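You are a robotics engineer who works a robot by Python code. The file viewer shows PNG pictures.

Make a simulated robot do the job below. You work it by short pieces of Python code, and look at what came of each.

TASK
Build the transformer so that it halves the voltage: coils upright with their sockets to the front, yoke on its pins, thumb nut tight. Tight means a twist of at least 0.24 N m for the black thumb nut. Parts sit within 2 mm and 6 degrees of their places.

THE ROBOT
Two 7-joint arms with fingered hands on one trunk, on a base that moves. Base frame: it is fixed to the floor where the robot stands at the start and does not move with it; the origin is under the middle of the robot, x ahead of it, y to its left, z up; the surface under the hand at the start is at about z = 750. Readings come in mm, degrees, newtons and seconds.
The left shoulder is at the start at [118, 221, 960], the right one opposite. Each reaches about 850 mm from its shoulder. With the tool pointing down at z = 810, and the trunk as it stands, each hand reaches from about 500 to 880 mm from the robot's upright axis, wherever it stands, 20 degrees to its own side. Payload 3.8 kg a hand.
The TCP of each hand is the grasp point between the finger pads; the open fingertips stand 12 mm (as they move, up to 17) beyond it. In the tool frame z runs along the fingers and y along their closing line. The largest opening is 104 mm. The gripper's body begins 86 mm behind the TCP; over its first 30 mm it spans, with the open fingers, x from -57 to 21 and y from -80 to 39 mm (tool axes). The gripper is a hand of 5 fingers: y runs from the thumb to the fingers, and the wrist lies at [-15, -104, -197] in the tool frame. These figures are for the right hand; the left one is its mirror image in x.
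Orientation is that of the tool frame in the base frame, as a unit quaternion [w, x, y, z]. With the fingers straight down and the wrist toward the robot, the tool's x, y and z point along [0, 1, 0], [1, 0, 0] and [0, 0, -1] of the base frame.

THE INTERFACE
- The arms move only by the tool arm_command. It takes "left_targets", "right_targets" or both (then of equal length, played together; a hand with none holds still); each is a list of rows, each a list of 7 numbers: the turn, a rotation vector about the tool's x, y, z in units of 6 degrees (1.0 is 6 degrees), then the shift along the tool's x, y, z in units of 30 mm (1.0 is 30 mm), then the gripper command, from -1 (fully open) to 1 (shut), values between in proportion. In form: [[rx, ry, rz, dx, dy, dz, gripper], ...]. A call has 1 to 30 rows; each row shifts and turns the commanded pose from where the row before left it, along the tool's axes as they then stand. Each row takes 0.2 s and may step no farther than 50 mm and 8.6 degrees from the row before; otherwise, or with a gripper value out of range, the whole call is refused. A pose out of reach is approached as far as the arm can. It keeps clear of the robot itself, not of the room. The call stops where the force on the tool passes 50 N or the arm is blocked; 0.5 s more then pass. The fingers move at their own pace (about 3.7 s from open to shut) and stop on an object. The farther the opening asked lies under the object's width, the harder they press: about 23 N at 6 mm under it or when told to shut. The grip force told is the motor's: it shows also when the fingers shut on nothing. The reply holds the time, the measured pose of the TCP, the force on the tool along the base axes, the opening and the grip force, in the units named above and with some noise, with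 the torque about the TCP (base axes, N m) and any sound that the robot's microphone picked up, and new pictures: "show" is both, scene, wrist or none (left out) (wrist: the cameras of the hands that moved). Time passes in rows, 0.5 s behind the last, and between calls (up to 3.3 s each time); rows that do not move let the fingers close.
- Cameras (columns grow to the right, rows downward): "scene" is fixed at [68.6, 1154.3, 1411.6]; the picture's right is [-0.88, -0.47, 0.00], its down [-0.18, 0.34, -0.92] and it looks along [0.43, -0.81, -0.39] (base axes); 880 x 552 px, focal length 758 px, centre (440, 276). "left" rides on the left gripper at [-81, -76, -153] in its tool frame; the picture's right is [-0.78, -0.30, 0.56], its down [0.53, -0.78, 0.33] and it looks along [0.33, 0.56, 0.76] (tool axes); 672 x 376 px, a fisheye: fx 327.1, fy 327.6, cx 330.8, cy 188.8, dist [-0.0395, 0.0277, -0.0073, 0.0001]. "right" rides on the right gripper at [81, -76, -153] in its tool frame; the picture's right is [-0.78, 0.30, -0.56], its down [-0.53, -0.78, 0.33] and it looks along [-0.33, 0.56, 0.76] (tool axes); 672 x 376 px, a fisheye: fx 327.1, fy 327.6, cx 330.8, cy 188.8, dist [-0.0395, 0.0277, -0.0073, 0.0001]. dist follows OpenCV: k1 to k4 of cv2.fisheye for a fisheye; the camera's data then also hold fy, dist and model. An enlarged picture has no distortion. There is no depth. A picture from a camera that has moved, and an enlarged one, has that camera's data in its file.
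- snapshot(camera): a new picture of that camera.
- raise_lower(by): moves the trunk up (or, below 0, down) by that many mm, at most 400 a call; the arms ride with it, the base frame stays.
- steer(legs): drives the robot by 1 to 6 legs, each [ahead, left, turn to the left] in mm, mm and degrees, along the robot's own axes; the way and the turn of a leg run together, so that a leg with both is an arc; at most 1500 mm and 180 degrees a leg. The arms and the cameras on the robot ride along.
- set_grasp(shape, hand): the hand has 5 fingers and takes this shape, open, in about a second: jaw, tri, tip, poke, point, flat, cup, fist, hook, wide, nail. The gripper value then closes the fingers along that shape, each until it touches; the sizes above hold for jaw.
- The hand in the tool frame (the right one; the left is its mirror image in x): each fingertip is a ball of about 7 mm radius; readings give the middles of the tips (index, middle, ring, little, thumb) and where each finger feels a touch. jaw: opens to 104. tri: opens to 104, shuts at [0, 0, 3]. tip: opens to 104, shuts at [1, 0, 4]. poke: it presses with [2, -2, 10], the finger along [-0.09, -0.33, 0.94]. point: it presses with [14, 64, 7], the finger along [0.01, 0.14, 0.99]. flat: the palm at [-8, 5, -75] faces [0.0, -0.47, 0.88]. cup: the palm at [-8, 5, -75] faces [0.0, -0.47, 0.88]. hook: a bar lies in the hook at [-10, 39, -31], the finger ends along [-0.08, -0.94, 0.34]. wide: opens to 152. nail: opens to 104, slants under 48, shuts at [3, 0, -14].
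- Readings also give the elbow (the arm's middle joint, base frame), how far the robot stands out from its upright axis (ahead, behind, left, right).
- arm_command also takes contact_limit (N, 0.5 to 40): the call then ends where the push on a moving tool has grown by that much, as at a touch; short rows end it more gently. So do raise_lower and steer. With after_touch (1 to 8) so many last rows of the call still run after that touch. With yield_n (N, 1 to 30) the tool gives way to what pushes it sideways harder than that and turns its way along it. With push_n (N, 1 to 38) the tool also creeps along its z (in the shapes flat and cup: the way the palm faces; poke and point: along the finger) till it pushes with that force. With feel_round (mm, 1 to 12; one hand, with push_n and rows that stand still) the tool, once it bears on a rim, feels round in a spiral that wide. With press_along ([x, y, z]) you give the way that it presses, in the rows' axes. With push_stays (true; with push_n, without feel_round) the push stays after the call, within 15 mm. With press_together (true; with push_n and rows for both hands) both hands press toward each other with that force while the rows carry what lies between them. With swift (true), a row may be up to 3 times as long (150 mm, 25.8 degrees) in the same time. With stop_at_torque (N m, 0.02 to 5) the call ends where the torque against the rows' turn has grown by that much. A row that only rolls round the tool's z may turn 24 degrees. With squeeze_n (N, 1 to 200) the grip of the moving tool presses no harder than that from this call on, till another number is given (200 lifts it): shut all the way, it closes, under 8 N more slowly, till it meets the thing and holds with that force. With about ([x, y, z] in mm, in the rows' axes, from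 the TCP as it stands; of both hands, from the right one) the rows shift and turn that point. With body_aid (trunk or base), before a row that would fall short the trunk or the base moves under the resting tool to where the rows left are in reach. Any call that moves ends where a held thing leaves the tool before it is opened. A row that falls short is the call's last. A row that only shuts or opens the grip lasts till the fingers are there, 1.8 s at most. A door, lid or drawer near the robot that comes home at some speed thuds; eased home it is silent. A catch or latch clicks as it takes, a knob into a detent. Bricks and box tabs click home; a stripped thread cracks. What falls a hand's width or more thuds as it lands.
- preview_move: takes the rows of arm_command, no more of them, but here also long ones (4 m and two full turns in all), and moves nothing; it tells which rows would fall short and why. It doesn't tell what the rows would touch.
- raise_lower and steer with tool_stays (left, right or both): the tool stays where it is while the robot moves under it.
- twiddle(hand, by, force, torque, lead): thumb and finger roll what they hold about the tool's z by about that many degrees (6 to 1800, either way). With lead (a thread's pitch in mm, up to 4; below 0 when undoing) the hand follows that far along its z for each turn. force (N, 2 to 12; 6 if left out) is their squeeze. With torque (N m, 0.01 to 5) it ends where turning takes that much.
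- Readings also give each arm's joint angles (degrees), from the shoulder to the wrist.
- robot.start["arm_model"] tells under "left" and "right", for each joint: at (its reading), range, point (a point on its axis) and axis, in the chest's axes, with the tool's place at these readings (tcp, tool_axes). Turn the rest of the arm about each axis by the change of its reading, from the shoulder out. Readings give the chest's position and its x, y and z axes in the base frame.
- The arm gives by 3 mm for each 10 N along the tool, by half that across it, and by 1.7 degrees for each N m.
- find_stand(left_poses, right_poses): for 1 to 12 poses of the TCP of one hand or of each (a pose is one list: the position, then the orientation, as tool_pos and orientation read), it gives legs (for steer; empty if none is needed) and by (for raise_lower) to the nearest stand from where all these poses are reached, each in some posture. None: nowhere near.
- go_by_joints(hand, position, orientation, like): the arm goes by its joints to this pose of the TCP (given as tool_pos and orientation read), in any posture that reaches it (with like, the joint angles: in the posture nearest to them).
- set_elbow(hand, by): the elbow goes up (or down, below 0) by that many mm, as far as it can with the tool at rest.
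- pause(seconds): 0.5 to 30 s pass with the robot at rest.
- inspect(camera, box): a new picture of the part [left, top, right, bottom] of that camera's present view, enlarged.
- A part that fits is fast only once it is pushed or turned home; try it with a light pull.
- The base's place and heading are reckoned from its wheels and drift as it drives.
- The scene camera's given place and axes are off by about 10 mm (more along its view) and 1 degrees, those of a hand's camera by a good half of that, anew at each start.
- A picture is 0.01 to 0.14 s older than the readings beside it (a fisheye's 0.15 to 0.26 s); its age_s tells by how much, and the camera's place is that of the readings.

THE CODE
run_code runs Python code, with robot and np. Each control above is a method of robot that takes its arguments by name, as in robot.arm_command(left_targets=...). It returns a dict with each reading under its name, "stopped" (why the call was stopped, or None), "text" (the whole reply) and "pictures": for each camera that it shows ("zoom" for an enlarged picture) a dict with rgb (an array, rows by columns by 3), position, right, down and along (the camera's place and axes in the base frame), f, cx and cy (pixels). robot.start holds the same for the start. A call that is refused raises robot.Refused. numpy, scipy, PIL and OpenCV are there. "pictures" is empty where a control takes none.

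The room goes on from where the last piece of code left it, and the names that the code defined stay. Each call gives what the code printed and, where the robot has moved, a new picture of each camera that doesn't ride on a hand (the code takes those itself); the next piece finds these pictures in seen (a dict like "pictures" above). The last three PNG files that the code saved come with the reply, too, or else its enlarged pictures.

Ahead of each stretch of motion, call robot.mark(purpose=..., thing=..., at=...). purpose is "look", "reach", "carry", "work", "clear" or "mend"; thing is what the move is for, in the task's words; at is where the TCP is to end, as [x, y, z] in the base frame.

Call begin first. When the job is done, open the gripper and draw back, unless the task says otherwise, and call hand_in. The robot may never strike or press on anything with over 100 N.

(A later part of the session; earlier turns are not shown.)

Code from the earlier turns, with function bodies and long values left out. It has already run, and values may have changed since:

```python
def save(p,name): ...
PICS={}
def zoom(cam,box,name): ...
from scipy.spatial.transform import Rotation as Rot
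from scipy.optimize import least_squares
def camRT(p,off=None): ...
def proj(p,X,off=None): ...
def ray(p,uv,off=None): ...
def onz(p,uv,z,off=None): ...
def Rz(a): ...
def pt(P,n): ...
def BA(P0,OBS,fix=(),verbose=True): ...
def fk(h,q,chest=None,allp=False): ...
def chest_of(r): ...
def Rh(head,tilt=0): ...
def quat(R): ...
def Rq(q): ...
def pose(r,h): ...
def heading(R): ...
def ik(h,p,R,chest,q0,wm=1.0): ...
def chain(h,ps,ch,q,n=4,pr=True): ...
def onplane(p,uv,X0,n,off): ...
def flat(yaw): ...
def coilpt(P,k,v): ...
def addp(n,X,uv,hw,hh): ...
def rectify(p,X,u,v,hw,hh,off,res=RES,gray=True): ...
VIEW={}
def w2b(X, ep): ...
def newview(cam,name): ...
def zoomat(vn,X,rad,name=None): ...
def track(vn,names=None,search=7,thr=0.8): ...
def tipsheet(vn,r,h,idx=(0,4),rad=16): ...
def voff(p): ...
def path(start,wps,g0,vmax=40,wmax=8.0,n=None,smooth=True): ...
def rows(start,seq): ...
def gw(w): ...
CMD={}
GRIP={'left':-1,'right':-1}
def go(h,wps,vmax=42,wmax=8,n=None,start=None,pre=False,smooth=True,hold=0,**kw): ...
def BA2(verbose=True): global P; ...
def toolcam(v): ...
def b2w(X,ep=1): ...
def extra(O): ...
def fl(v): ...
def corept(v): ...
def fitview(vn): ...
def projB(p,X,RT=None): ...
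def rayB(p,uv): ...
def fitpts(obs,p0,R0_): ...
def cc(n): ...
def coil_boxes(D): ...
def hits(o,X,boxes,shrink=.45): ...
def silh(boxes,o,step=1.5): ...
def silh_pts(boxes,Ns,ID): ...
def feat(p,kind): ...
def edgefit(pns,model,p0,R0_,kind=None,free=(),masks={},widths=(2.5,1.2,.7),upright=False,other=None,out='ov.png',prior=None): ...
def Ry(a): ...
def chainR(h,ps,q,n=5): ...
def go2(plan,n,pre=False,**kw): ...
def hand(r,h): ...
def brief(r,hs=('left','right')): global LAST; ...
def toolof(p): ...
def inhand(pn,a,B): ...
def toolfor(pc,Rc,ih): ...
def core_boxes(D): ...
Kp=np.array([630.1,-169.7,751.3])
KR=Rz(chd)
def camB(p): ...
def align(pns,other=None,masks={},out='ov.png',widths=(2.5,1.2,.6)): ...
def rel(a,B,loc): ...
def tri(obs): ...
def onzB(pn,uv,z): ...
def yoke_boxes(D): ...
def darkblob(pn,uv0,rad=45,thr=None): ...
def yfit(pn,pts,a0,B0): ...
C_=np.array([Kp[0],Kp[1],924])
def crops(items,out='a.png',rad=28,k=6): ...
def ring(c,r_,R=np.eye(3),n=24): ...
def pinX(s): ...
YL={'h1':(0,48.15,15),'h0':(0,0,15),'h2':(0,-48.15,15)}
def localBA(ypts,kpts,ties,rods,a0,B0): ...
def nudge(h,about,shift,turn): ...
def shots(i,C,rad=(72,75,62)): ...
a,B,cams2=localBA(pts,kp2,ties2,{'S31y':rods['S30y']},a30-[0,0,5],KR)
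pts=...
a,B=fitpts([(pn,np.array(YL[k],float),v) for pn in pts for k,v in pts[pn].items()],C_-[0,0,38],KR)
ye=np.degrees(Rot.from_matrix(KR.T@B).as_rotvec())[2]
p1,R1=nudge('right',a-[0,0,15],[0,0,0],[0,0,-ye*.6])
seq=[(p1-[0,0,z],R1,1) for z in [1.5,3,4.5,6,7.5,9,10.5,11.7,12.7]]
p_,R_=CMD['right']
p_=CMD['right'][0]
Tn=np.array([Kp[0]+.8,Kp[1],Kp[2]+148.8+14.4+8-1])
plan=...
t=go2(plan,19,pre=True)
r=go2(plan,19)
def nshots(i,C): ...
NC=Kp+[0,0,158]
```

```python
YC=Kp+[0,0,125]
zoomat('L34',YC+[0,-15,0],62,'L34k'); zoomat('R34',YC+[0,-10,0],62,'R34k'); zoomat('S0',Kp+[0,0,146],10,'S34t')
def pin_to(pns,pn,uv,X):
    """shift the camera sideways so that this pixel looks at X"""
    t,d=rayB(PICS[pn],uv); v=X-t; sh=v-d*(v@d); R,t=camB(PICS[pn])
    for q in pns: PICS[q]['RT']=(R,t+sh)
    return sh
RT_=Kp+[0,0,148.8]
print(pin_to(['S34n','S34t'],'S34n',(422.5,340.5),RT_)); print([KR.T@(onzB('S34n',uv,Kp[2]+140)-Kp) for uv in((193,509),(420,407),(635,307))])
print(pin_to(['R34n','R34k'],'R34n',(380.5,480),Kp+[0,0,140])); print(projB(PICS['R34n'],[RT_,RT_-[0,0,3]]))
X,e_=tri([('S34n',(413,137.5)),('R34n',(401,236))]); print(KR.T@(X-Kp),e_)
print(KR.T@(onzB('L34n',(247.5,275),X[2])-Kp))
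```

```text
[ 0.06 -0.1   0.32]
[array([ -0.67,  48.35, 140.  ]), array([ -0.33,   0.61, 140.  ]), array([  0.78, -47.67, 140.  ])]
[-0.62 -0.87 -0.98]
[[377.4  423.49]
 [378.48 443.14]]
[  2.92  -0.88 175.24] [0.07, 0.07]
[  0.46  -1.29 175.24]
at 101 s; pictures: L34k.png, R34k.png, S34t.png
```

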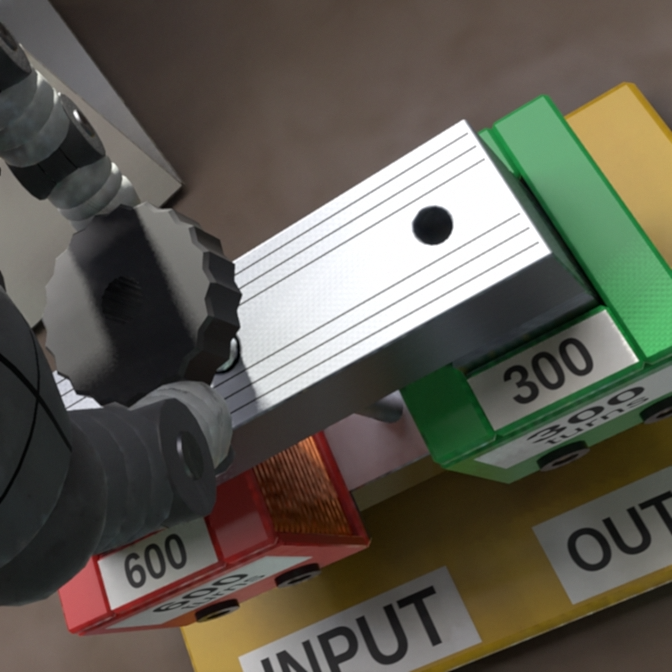

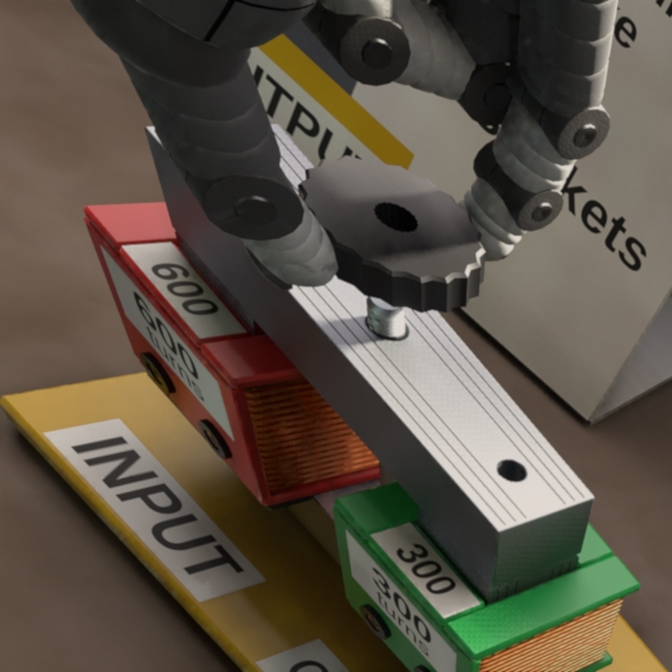

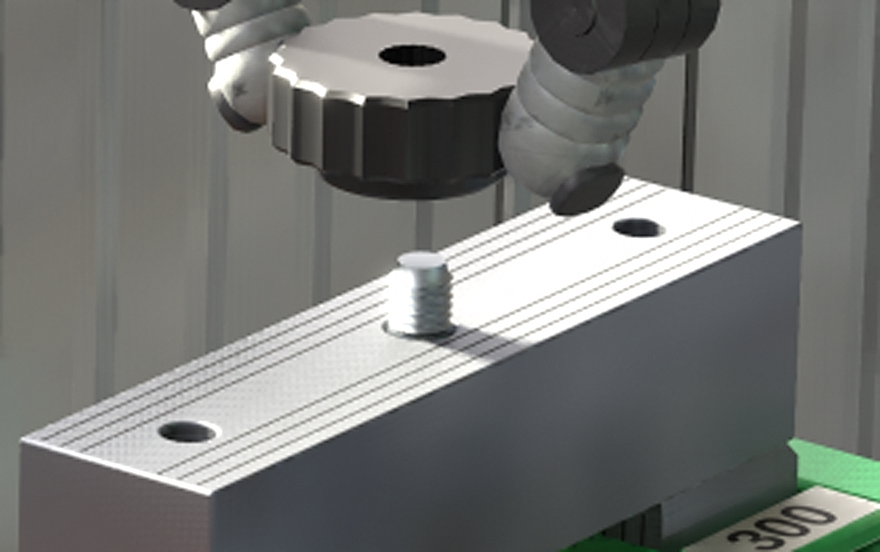

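```python
print(pin_to(['L34n','L34k'],'L34k',(433,225.5),Kp+KR@[.7,-47.8,140]))
print([KR.T@(onzB('L34n',uv,Kp[2]+140)-Kp) for uv in((452,360),(410,402))],[KR.T@(onzB('L34k',uv,Kp[2]+140)-Kp) for uv in((465,120),(551,252))])
print(KR.T@(onzB('L34n',(247.5,275),X[2])-Kp)); X3,e_=tri([('S34n',(413,137.5)),('R34n',(401,236)),('L34n',(247.5,275))]); print(KR.T@(X3-Kp),e_)
rid={'R34n':([(327,335),(392,368),(457,381),(515,383),(559,371),(588,346),(600,315)],[None,(394,433),(457,447),(514,449),(558,434),(587,411),(597,380)]),
'L34n':([(379,362),(394,306),(400,246),(390,192),(368,148)],[(433,372),(450,321),(453,267),(441,213),(416,171)]),
'S34n':([(296,161),(325,173),(361,181),(407,184),(452,183)],[(295,237),(323,248),(360,256),(406,260),(451,259)])}
hc={'S34n':(413,137.5),'R34n':(401,236),'L34n':(247.5,275)}
def res(x):
    B=Rot.from_rotvec(np.radians(KR@[x[3],x[4],0])).as_matrix(); o=[]
    for j,(pn,(tp_,bt_)) in enumerate(rid.items()):
        t,d=rayB(PICS[pn],hc[pn]); o+=list(np.cross(x[:3]-t,d))
        for lst,z in((tp_,x[6]),(bt_,x[7])):
            for i,uv in enumerate(lst):
                if uv is None: continue
                th=x[8+j]+i*2*np.pi/20; t,d=rayB(PICS[pn],uv); o+=list(np.cross(x[:3]+B@[x[5]*np.cos(th),x[5]*np.sin(th),z]-t,d))
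    return o
th0=[np.arctan2(*((onzB(pn,v[0][0],X3[2]-.7)-X3)[[1,0]])) for pn,v in rid.items()]
s=least_squares(res,np.r_[X3,0,0,17.8,-.7,-10,th0]); print(KR.T@(s.x[:3]-Kp),s.x[3:8],np.sqrt(np.mean(np.square(s.fun))*3))
g=PICS['S0rod']['rgb'].astype(float).mean(2)[98:156,428:446].mean(1); from scipy.signal import find_peaks
pk=find_peaks(-g,prominence=8)[0]; sc=np.linalg.norm(np.diff(projB(PICS['S0rod'],[RT_,RT_-[0,0,1]]),axis=0)); print(pk,np.diff(pk)/sc)
```

```text
[ 1.87 -0.85  0.73]
[array([ -1.89,  -4.43, 140.  ]), array([ -3.76,   2.21, 140.  ])] [array([ 15.23, -62.29, 140.  ]), array([-13.59, -62.56, 140.  ])]
[  2.84  -1.33 175.24]
[  2.94  -1.06 175.18] [0.14, 0.17, 0.22]
[  3.05  -1.14 175.16] [ -0.     0.06  17.66  -0.27 -10.09] 0.2766568926707201
[16 24 32 40 48] [1.24 1.24 1.24 1.24]
at 101 s; pictures: none, as the robot has not moved
```

```python
p1,R1=nudge('left',X3,[-2.8,1.1,-9.5],[0,0,0])
robot.mark(purpose="carry",thing="thumb nut",at=fl(p1-[0,0,5]))
r=go('left',[(p1,R1,1)],n=4,hold=1)
nshots(35,NC)
```

```text
t 102.3 stopped: None
left [ 630.5 -166.8  912.4] head -13.2 z [0.002, 0.001, -1.0] F [-0.3, 0.0, 0.1] M [0.02, 0.03, -0.01] w 29.4 gf 6.0 q [107.0, -1.4, -103.8, 84.1, 62.4, -67.8, 81.7]
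  tips [[0.2, 20.6, 3.5], [9.2, -2.1, -57.9], [25.1, -3.9, -66.5], [37.3, -5.2, -70.5], [0.2, -24.4, 3.2]] 
  touch [[0.1, 16.0, 3.2], None, None, None, [-0.3, -18.1, 2.2]] mean F None
   left joints allow a turn about the tool's z of : [110.0, -50.0]
at 102 s; pictures: scene, R35n.png, L35n.png, S35n.png
```

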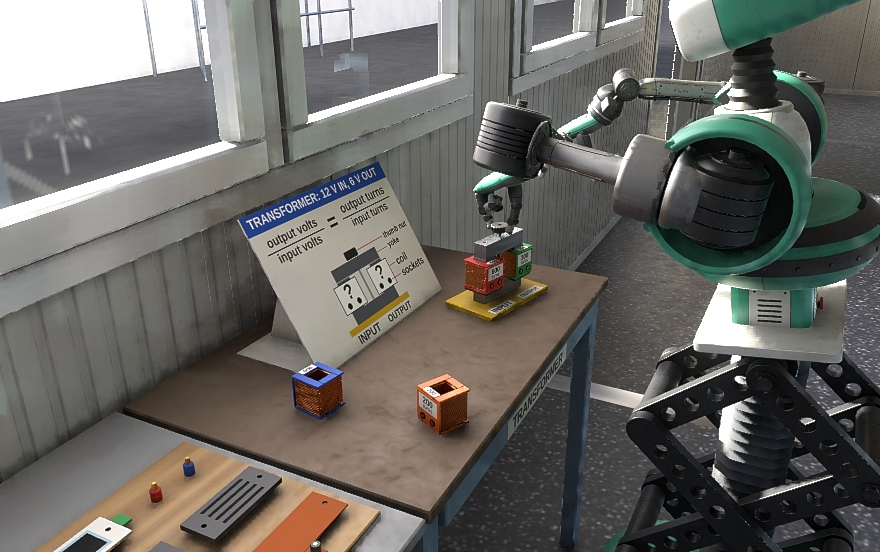

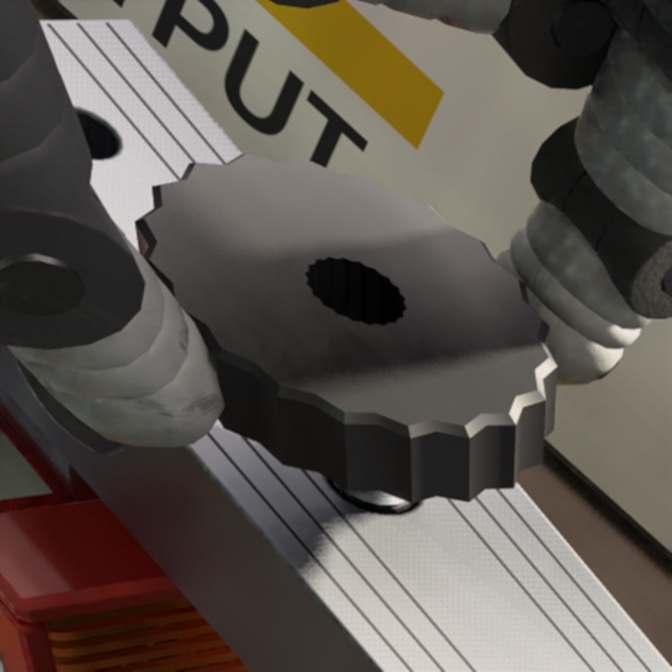

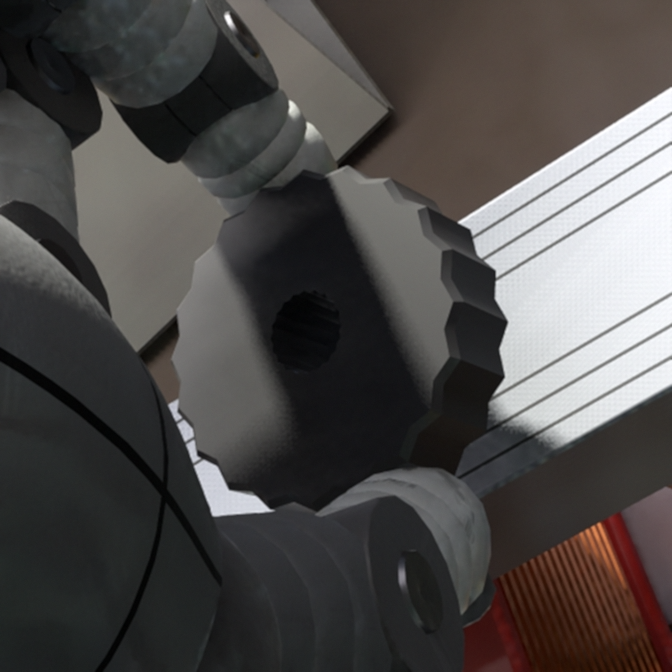

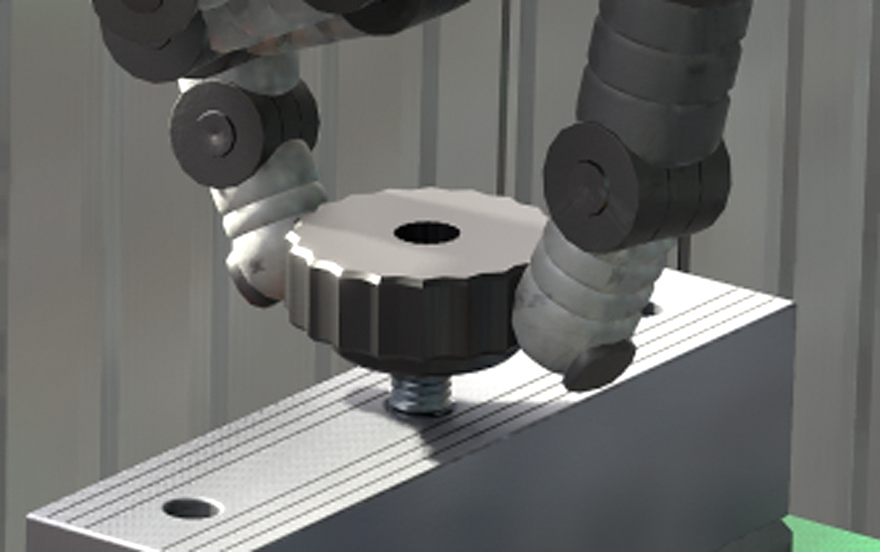

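```python
def regR(i):
    """right view i: put the camera right by the yoke's near hole, as in view 34"""
    X=onzB('R34k',darkblob('R34k',(512,470),25)[0],Kp[2]+140); zoomat('R%d'%i,X,14,'Rh')
    uv,_=darkblob('Rh',projB(PICS['Rh'],X)[0],90,110); return pin_to(['R%dn'%i],'Rh',uv,X)
def nutpos(i,uS,uR):
    sh=regR(i); PICS['S%dn'%i]['RT']=PICS['S34n']['RT']; X,e_=tri([('S%dn'%i,uS),('R%dn'%i,uR)]); print('nut top in core frame',KR.T@(X-Kp),e_,sh); return X
Xn=nutpos(35,(427,232.5),(356,291))
zoomat('L35',YC+[0,-15,0],62,'L35k'); Xh=Kp+KR@[.7,-47.8,140]; uv,_=darkblob('L35k',projB(PICS['L35k'],Xh)[0],35,110); print(pin_to(['L35n'],'L35k',uv,Xh))
X3,e_=tri([('S35n',(427,232.5)),('R35n',(356,291)),('L35n',(306,331))]); print(KR.T@(X3-Kp),e_)
```

```text
nut top in core frame [ -0.51   1.79 164.86] [1.17, 1.17] [-0.15 -1.03 -0.56]
[2.96 0.14 1.32]
[ -0.02   1.44 164.91] [1.47, 1.02, 0.79]
at 102 s; pictures: Rh.png, L35k.png
```

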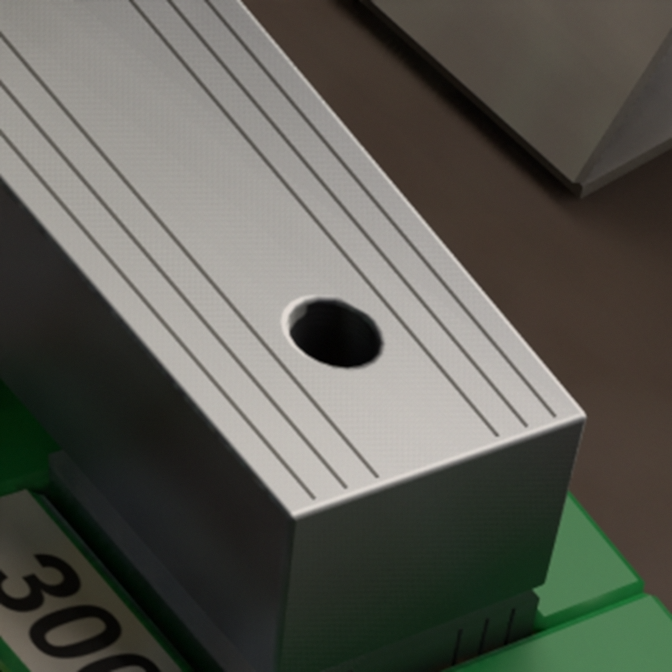

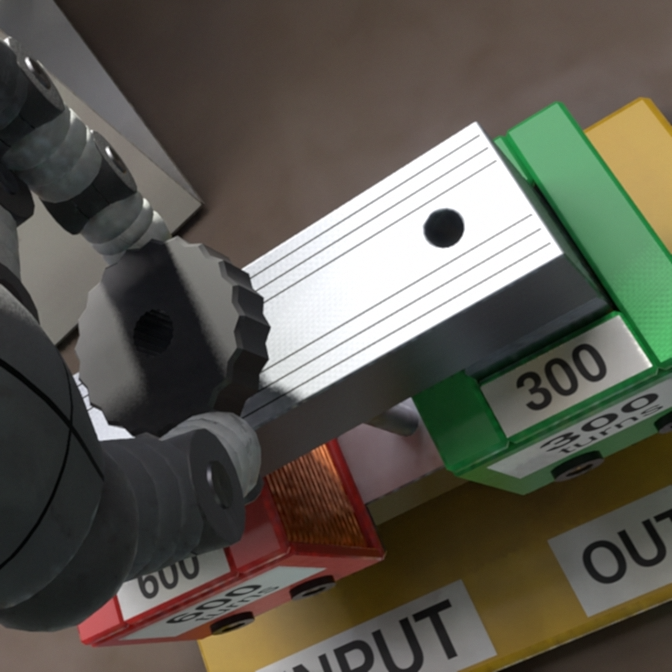

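```python
nshots(36,NC); print(VIEW['L35']['position'],VIEW['L36']['position'],VIEW['R35']['position'],VIEW['R36']['position'])
for k in('R34n','R35n','R36n','Rh','S35n','S36n'): print(k,[PICS[k][j] for j in('f','cx','cy','position')])
```

```text
[ 535.3 -230.7 1064.4] [ 535.3 -230.7 1064.4] [ 476.3 -316.3 1123.5] [ 476.3 -316.3 1123.5]
R34n [1843.3, 1855.3, 1533.7, array([ 477.4, -315. , 1121.5])]
R35n [1889.6, 1876.5, 1559.1, array([ 476.3, -316.3, 1123.5])]
R36n [1889.6, 1876.5, 1559.1, array([ 476.3, -316.3, 1123.5])]
Rh [2506.8, 1955.4, 1323.1, array([ 476.3, -316.3, 1123.5])]
S35n [11959.5, -514.2, 1040.9, array([  68.6, 1154.3, 1411.6])]
S36n [11959.5, -514.2, 1040.9, array([  68.6, 1154.3, 1411.6])]
at 102 s; pictures: R36n.png, L36n.png, S36n.png
```

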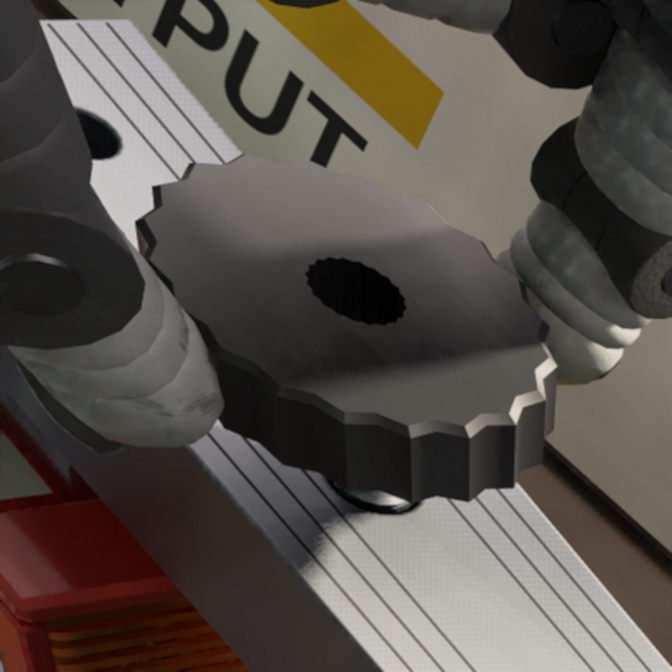

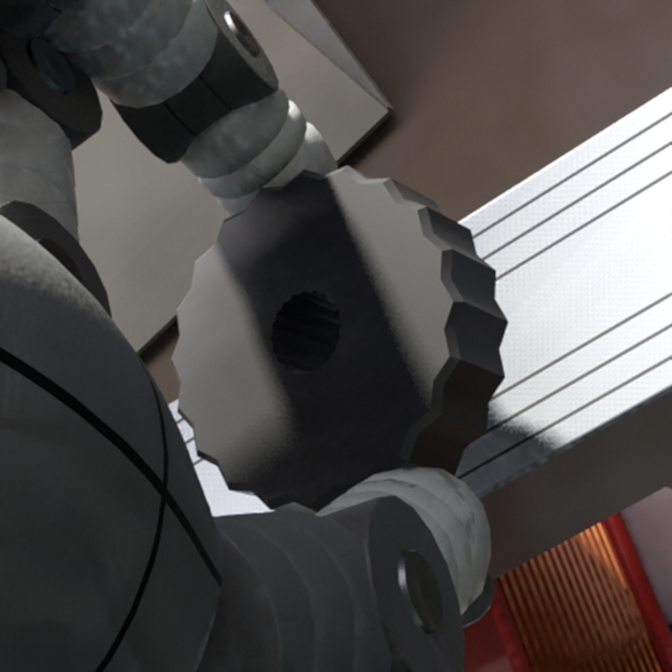

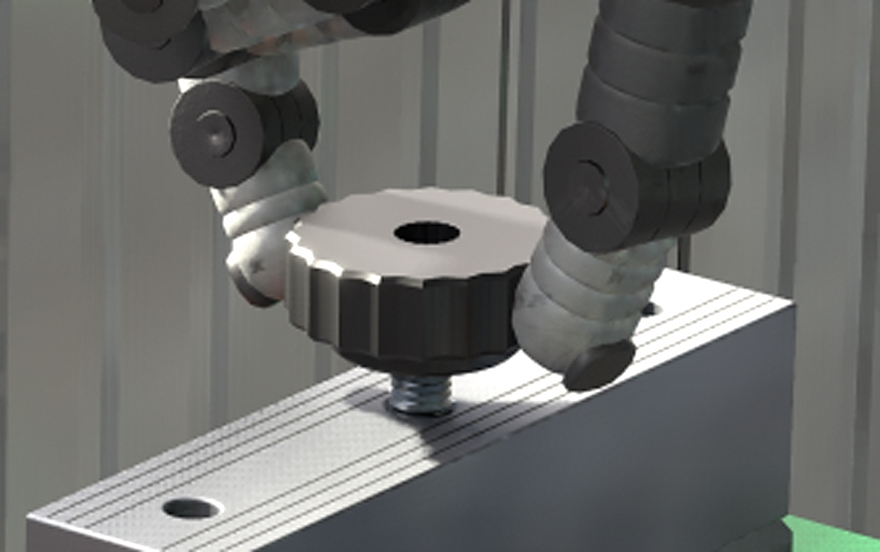

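```python
r=robot.pause(seconds=0.7); brief(r,('left',))
def nutauto(i,z,left=True):
    newview('left','L%d'%i); newview('right','R%d'%i); pn={c:'%s%dn'%(c,i) for c in'RLS'}
    zoomat('R%d'%i,NC,24,pn['R']); sh=regR(i)
    zoomat('L%d'%i,NC,34,pn['L'])
    if left:
        zoomat('L%d'%i,Xh,14,'Lh'); uv,_=darkblob('Lh',projB(PICS['Lh'],Xh)[0],120,110); pin_to([pn['L']],'Lh',uv,Xh)
    zoomat('S0',NC,34,pn['S']); PICS[pn['S']]['RT']=PICS['S34n']['RT']
    for c in'RLS': save(PICS[pn[c]],pn[c]+'.png')
    ob=[(pn[c],darkblob(pn[c],projB(PICS[pn[c]],Kp+[0,0,z])[0],rad,thr)[0]) for c,rad,thr in(('S',45,70),('R',75,25))]
    X,e_=tri(ob); print(ob,'nut top in core frame',KR.T@(X-Kp),e_); return X,ob
Xn,ob=nutauto(37,165)
```

```text
t 103.0 stopped: None
left [ 630.6 -166.6  912.5] head -13.2 z [0.002, 0.001, -1.0] F [0.5, 0.0, -0.2] M [0.0, 0.02, 0.02] w 29.4 gf 6.2 q [107.0, -1.4, -103.8, 84.1, 62.5, -67.8, 81.7]
  tips [[0.2, 20.6, 3.5], [9.2, -2.1, -57.9], [25.1, -3.9, -66.5], [37.3, -5.2, -70.5], [0.2, -24.4, 3.2]] 
  touch [[0.1, 16.1, 3.5], None, None, None, [0.4, -17.8, 3.4]] mean F [0.18, 0.48, -0.05]
[('S37n', array([425.38, 232.99])), ('R37n', array([347.17, 307.08]))] nut top in core frame [ -1.01   1.44 164.01] [0.07, 0.07]
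at 103 s; pictures: scene, R37n.png, L37n.png, S37n.png
```

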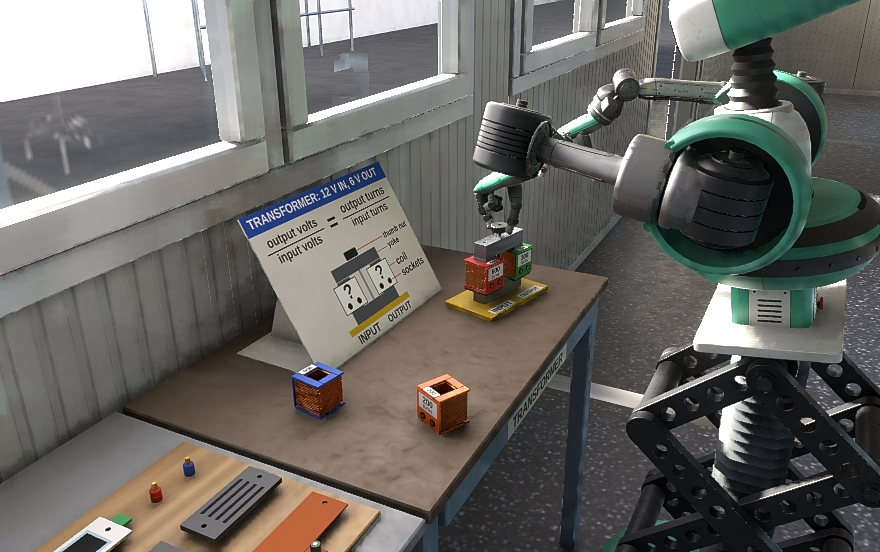

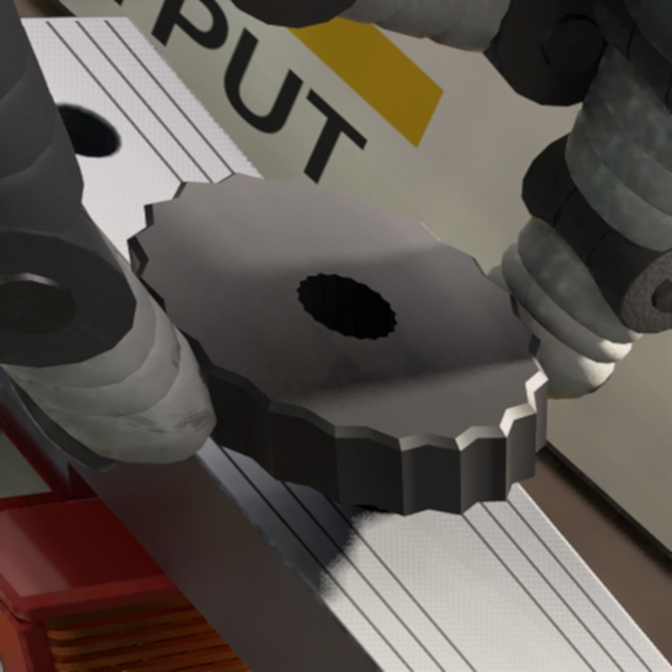

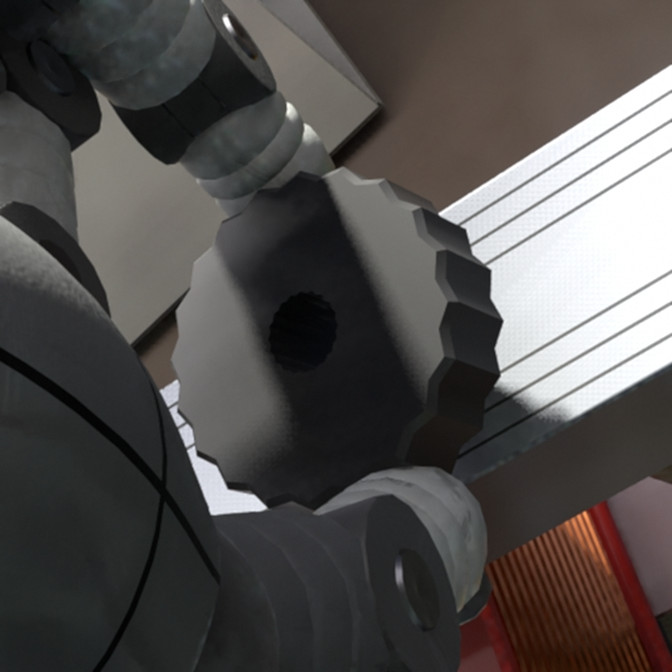

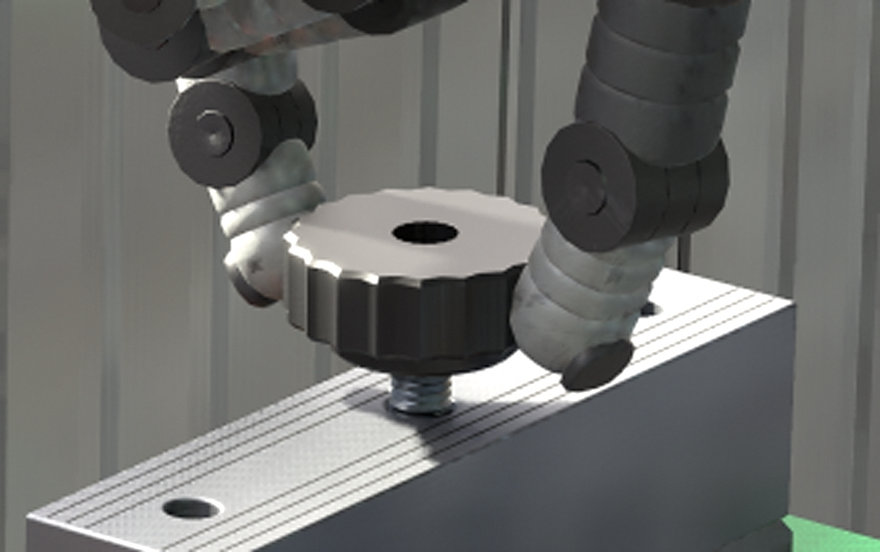

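```python
p_,R_=CMD['left']; p1=p_+KR@[0.85,-1.25,0]
robot.mark(purpose="carry",thing="thumb nut",at=fl(p1-[0,0,3.5]))
seq=[(p1-[0,0,z],R_,1) for z in [0,.2,.8,1.5,2.2,2.9,3.5,3.5,3.5]]
r=robot.arm_command(left_targets=rows((p_,R_),seq),contact_limit=2.5); brief(r,('left',))
CMD['left']=None if r['stopped'] else seq[-1][:2]
Xn,ob=nutauto(38,162)
```

```text
t 104.8 stopped: stopped in row 6 (left hand): the force on the tool changed by as much as was asked; the commanded pose now lies on the row's line, as far along as the tool got
left [ 630.6 -169.   909.1] head -13.2 z [0.002, 0.001, -1.0] F [-0.1, -0.7, -2.4] M [0.01, 0.03, 0.01] w 29.3 gf 6.2 q [106.7, -1.7, -103.8, 83.6, 62.2, -67.7, 81.7]
  tips [[0.2, 20.6, 3.5], [9.2, -2.1, -57.9], [25.1, -3.9, -66.5], [37.3, -5.2, -70.5], [0.2, -24.4, 3.2]] 
  touch [[0.7, 15.5, 4.2], None, None, None, [0.6, -17.8, 2.7]] mean F None
   left joints allow a turn about the tool's z of : [110.0, -50.0]
   stopped in row 6 (left hand) : the force on the tool changed by as much as was asked; the commanded pose now lies on the row's line, as far along as the tool got
[('S38n', array([424.39, 248.5 ])), ('R38n', array([360.5 , 328.04]))] nut top in core frame [ -0.17   0.41 161.44] [0.06, 0.06]
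at 105 s; pictures: scene, R38n.png, L38n.png, S38n.png
```

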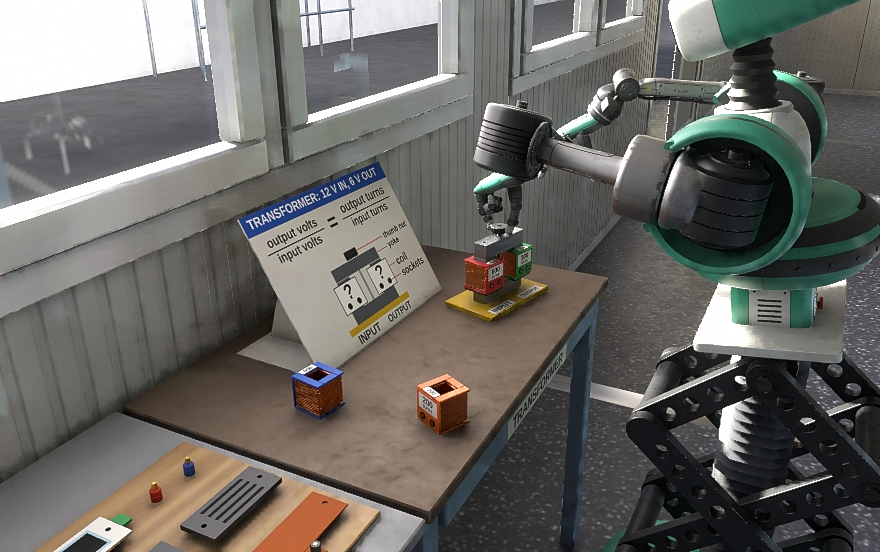

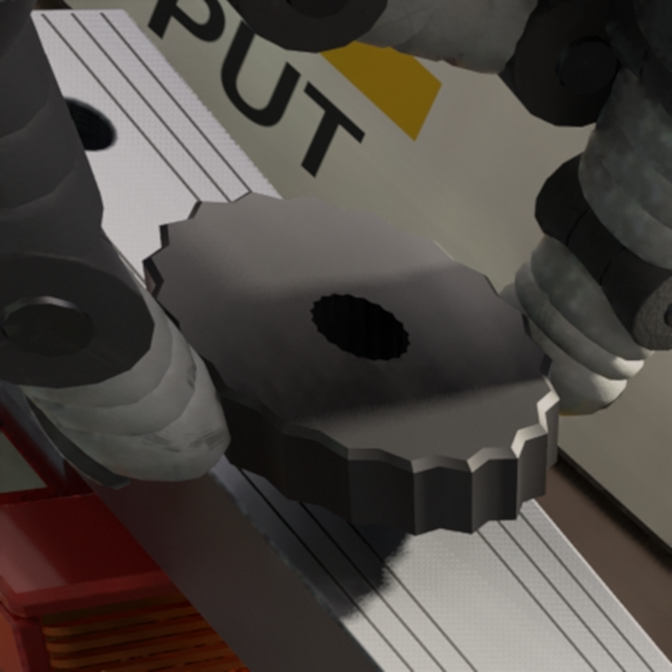

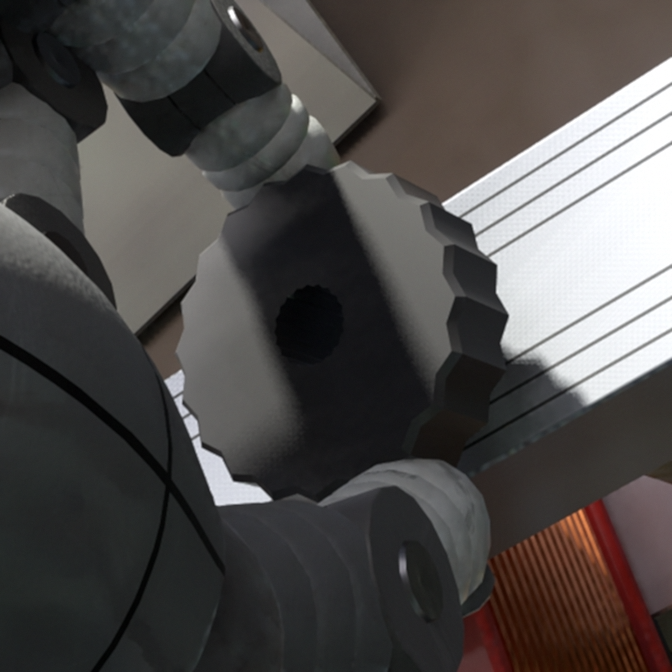

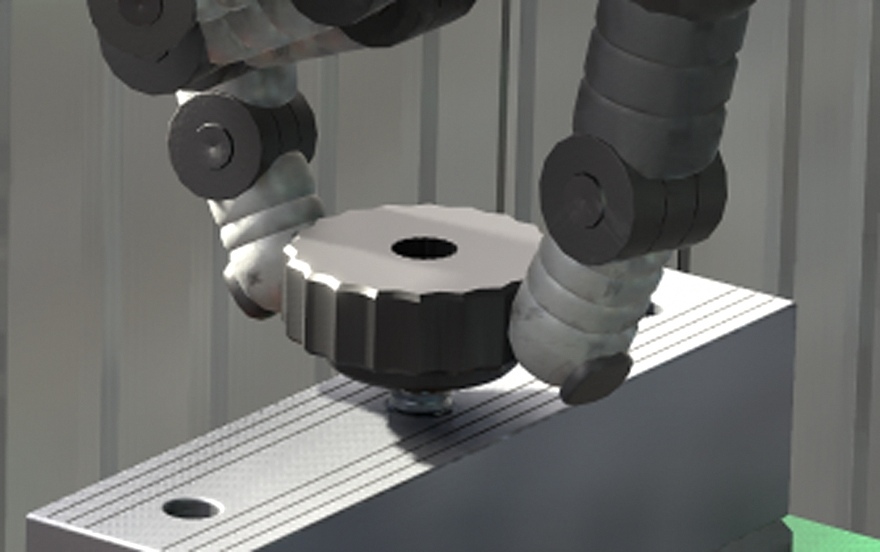

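```python
robot.mark(purpose="work",thing="thumb nut",at=[630.6,-169,902.5])
r=robot.arm_command(left_targets=[[0,0,0,0,0,0,1]]+[[0,0,a_/6,0,0,0,1] for a_ in(4,8,10,10,10,10,8,4)]+[[0,0,0,0,0,0,1]]*2,push_n=2.5,about=[0.2,-1,0]); brief(r,('left',))
Xn,ob=nutauto(39,161.3,left=False)
```

```text
t 107.1 stopped: None
left [ 630.1 -169.2  909.8] head -77.4 z [0.006, -0.001, -1.0] F [0.1, 0.8, 2.6] M [-0.02, -0.05, 0.02] w 29.4 gf 6.3 q [95.3, 6.8, -91.7, 74.3, 95.0, -50.6, -12.8]
  tips [[0.2, 20.6, 3.5], [9.2, -2.1, -57.9], [25.1, -3.9, -66.5], [37.3, -5.2, -70.5], [-1.3, -23.7, 2.8]] 
  touch [[0.3, 15.9, 4.7], None, None, None, [-1.0, -17.9, 3.1]] mean F [-0.15, 0.46, 2.99]
   left joints allow a turn about the tool's z of : [50.0, -120.0]
[('S39n', array([421.72, 246.59])), ('R39n', array([363.92, 329.99]))] nut top in core frame [  0.12   0.33 161.45] [0.16, 0.16]
at 107 s; pictures: scene, R39n.png, L39n.png, S39n.png
```

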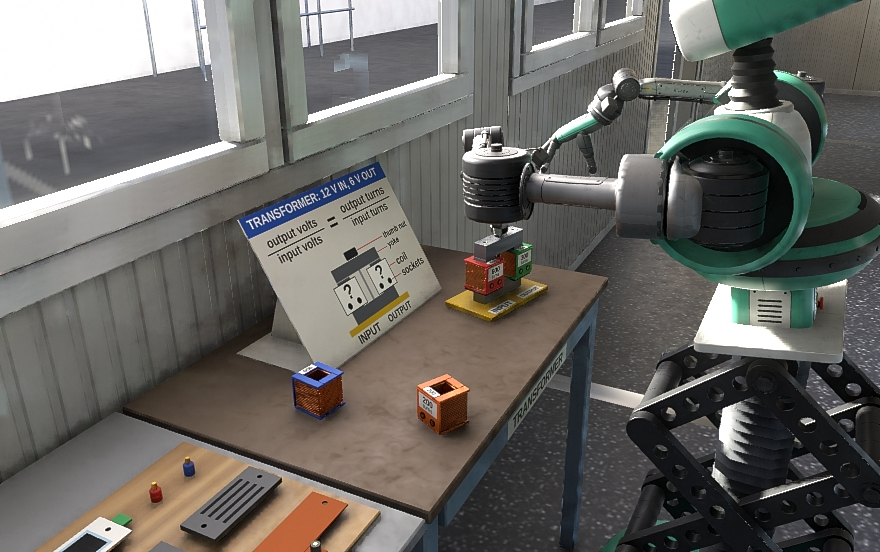

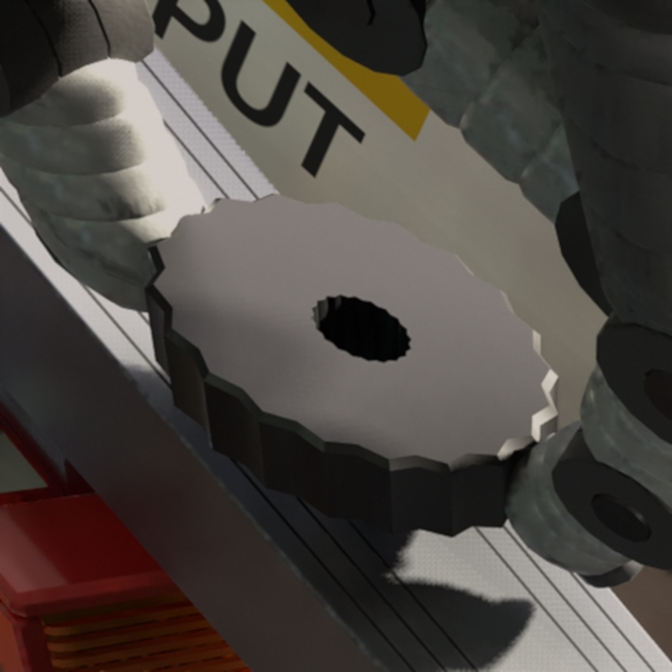

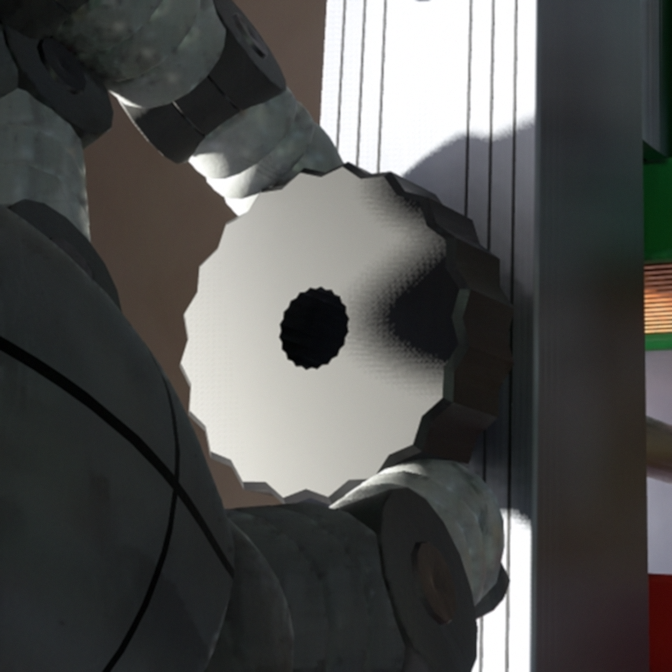

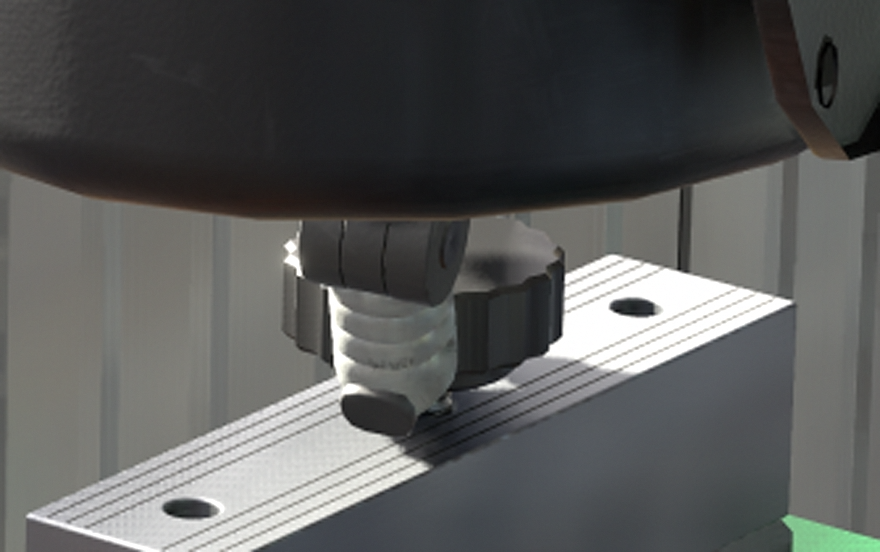

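```python
r=robot.twiddle(hand='left',by=360,force=6,torque=0.12,lead=1.25); brief(r,('left',))
def nutR(i,z):
    newview('left','L%d'%i); newview('right','R%d'%i); sh=None
    zoomat('R%d'%i,NC-[0,0,6],24,'R%dn'%i); regR(i); save(PICS['R%dn'%i],'a.png')
    uv,_=darkblob('R%dn'%i,projB(PICS['R%dn'%i],Kp+[0,0,z])[0],75,40); t,d=rayB(PICS['R%dn'%i],uv); ax=Kp+KR@[0,.35,0]; s=((ax-t)[:2]@d[:2])/(d[:2]@d[:2])
    print('nut top',KR.T@(t+s*d-Kp),uv)
    zoomat('L%d'%i,NC-[0,0,6],34,'L%dn'%i); zoomat('S0',NC,34,'S%dn'%i)
nutR(40,160.2)
```

```text
t 129.6 stopped: None
left [ 628.8 -169.   907. ] head -77.4 z [0.006, -0.001, -1.0] F [-0.2, -0.5, 0.7] M [-0.01, -0.01, 0.02] w 37.0 gf 0.0 q [95.1, 6.9, -91.8, 74.3, 94.8, -50.5, -12.7]
  tips [[-0.4, 25.9, 4.3], [9.9, -2.6, -51.1], [24.8, -4.5, -59.1], [35.0, -6.7, -65.9], [-0.3, -27.5, 3.4]] 
  touch None mean F None
   fingers rolled : 359.0
   strokes : 11
nut top [  0.05   0.32 159.5 ] [364.04 298.36]
at 130 s; pictures: scene, a.png, L40n.png, S40n.png
```

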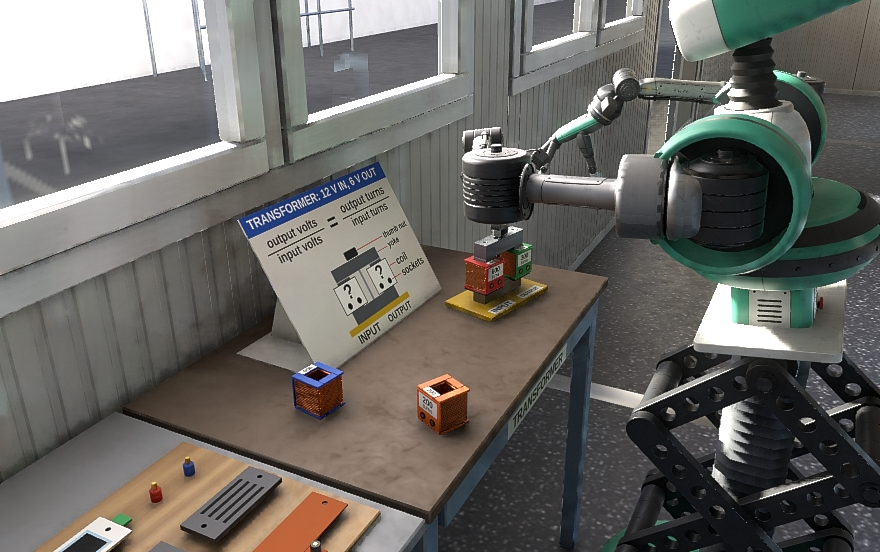

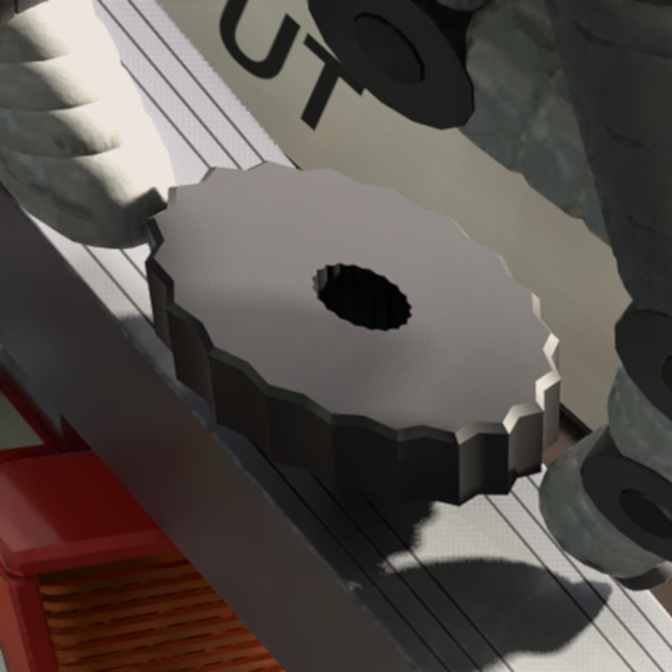

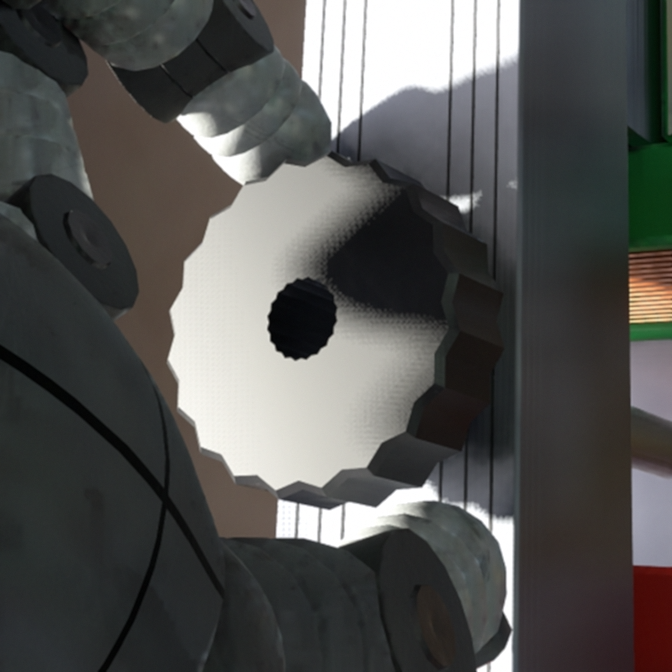

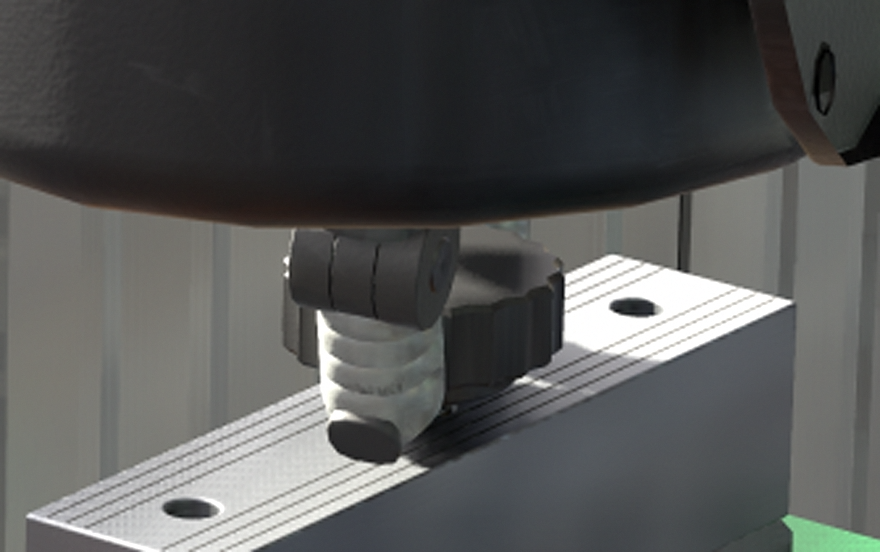

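```python
t,d=rayB(PICS['S34n'],(385,463)); tp,Rt=pose(r,'left'); q=tp+Rt@[0,-32,11]; s=((q-t)[:2]@d[:2])/(d[:2]@d[:2]); print('thumb bottom over yoke',(t+s*d)[2]-Kp[2]-140)
r=robot.twiddle(hand='left',by=900,force=6,torque=0.10,lead=1.25); brief(r,('left',))
nutR(41,155.3)
```

```text
thumb bottom over yoke 4.188407518731196
t 181.3 stopped: the twist at the wrist rose to the torque asked for
left [ 629.3 -169.4  903.8] head -77.4 z [0.006, -0.001, -1.0] F [-0.5, -0.8, 0.9] M [-0.03, 0.02, 0.01] w 36.8 gf 0.1 q [94.8, 6.8, -91.9, 74.3, 94.6, -50.3, -12.7]
  tips [[-1.8, 25.0, 3.6], [7.8, -3.6, -51.0], [25.2, -5.8, -57.6], [35.9, -6.7, -65.1], [2.3, -29.1, 3.3]] 
  touch [[-5.9, 26.6, 13.3], None, None, None, None] mean F [0.35, -0.81, 0.11]
   fingers rolled : 892.0
   strokes : 25
nut top [  0.06   0.31 155.19] [365.67 329.48]
at 181 s; pictures: scene, a.png, L41n.png, S41n.png
```

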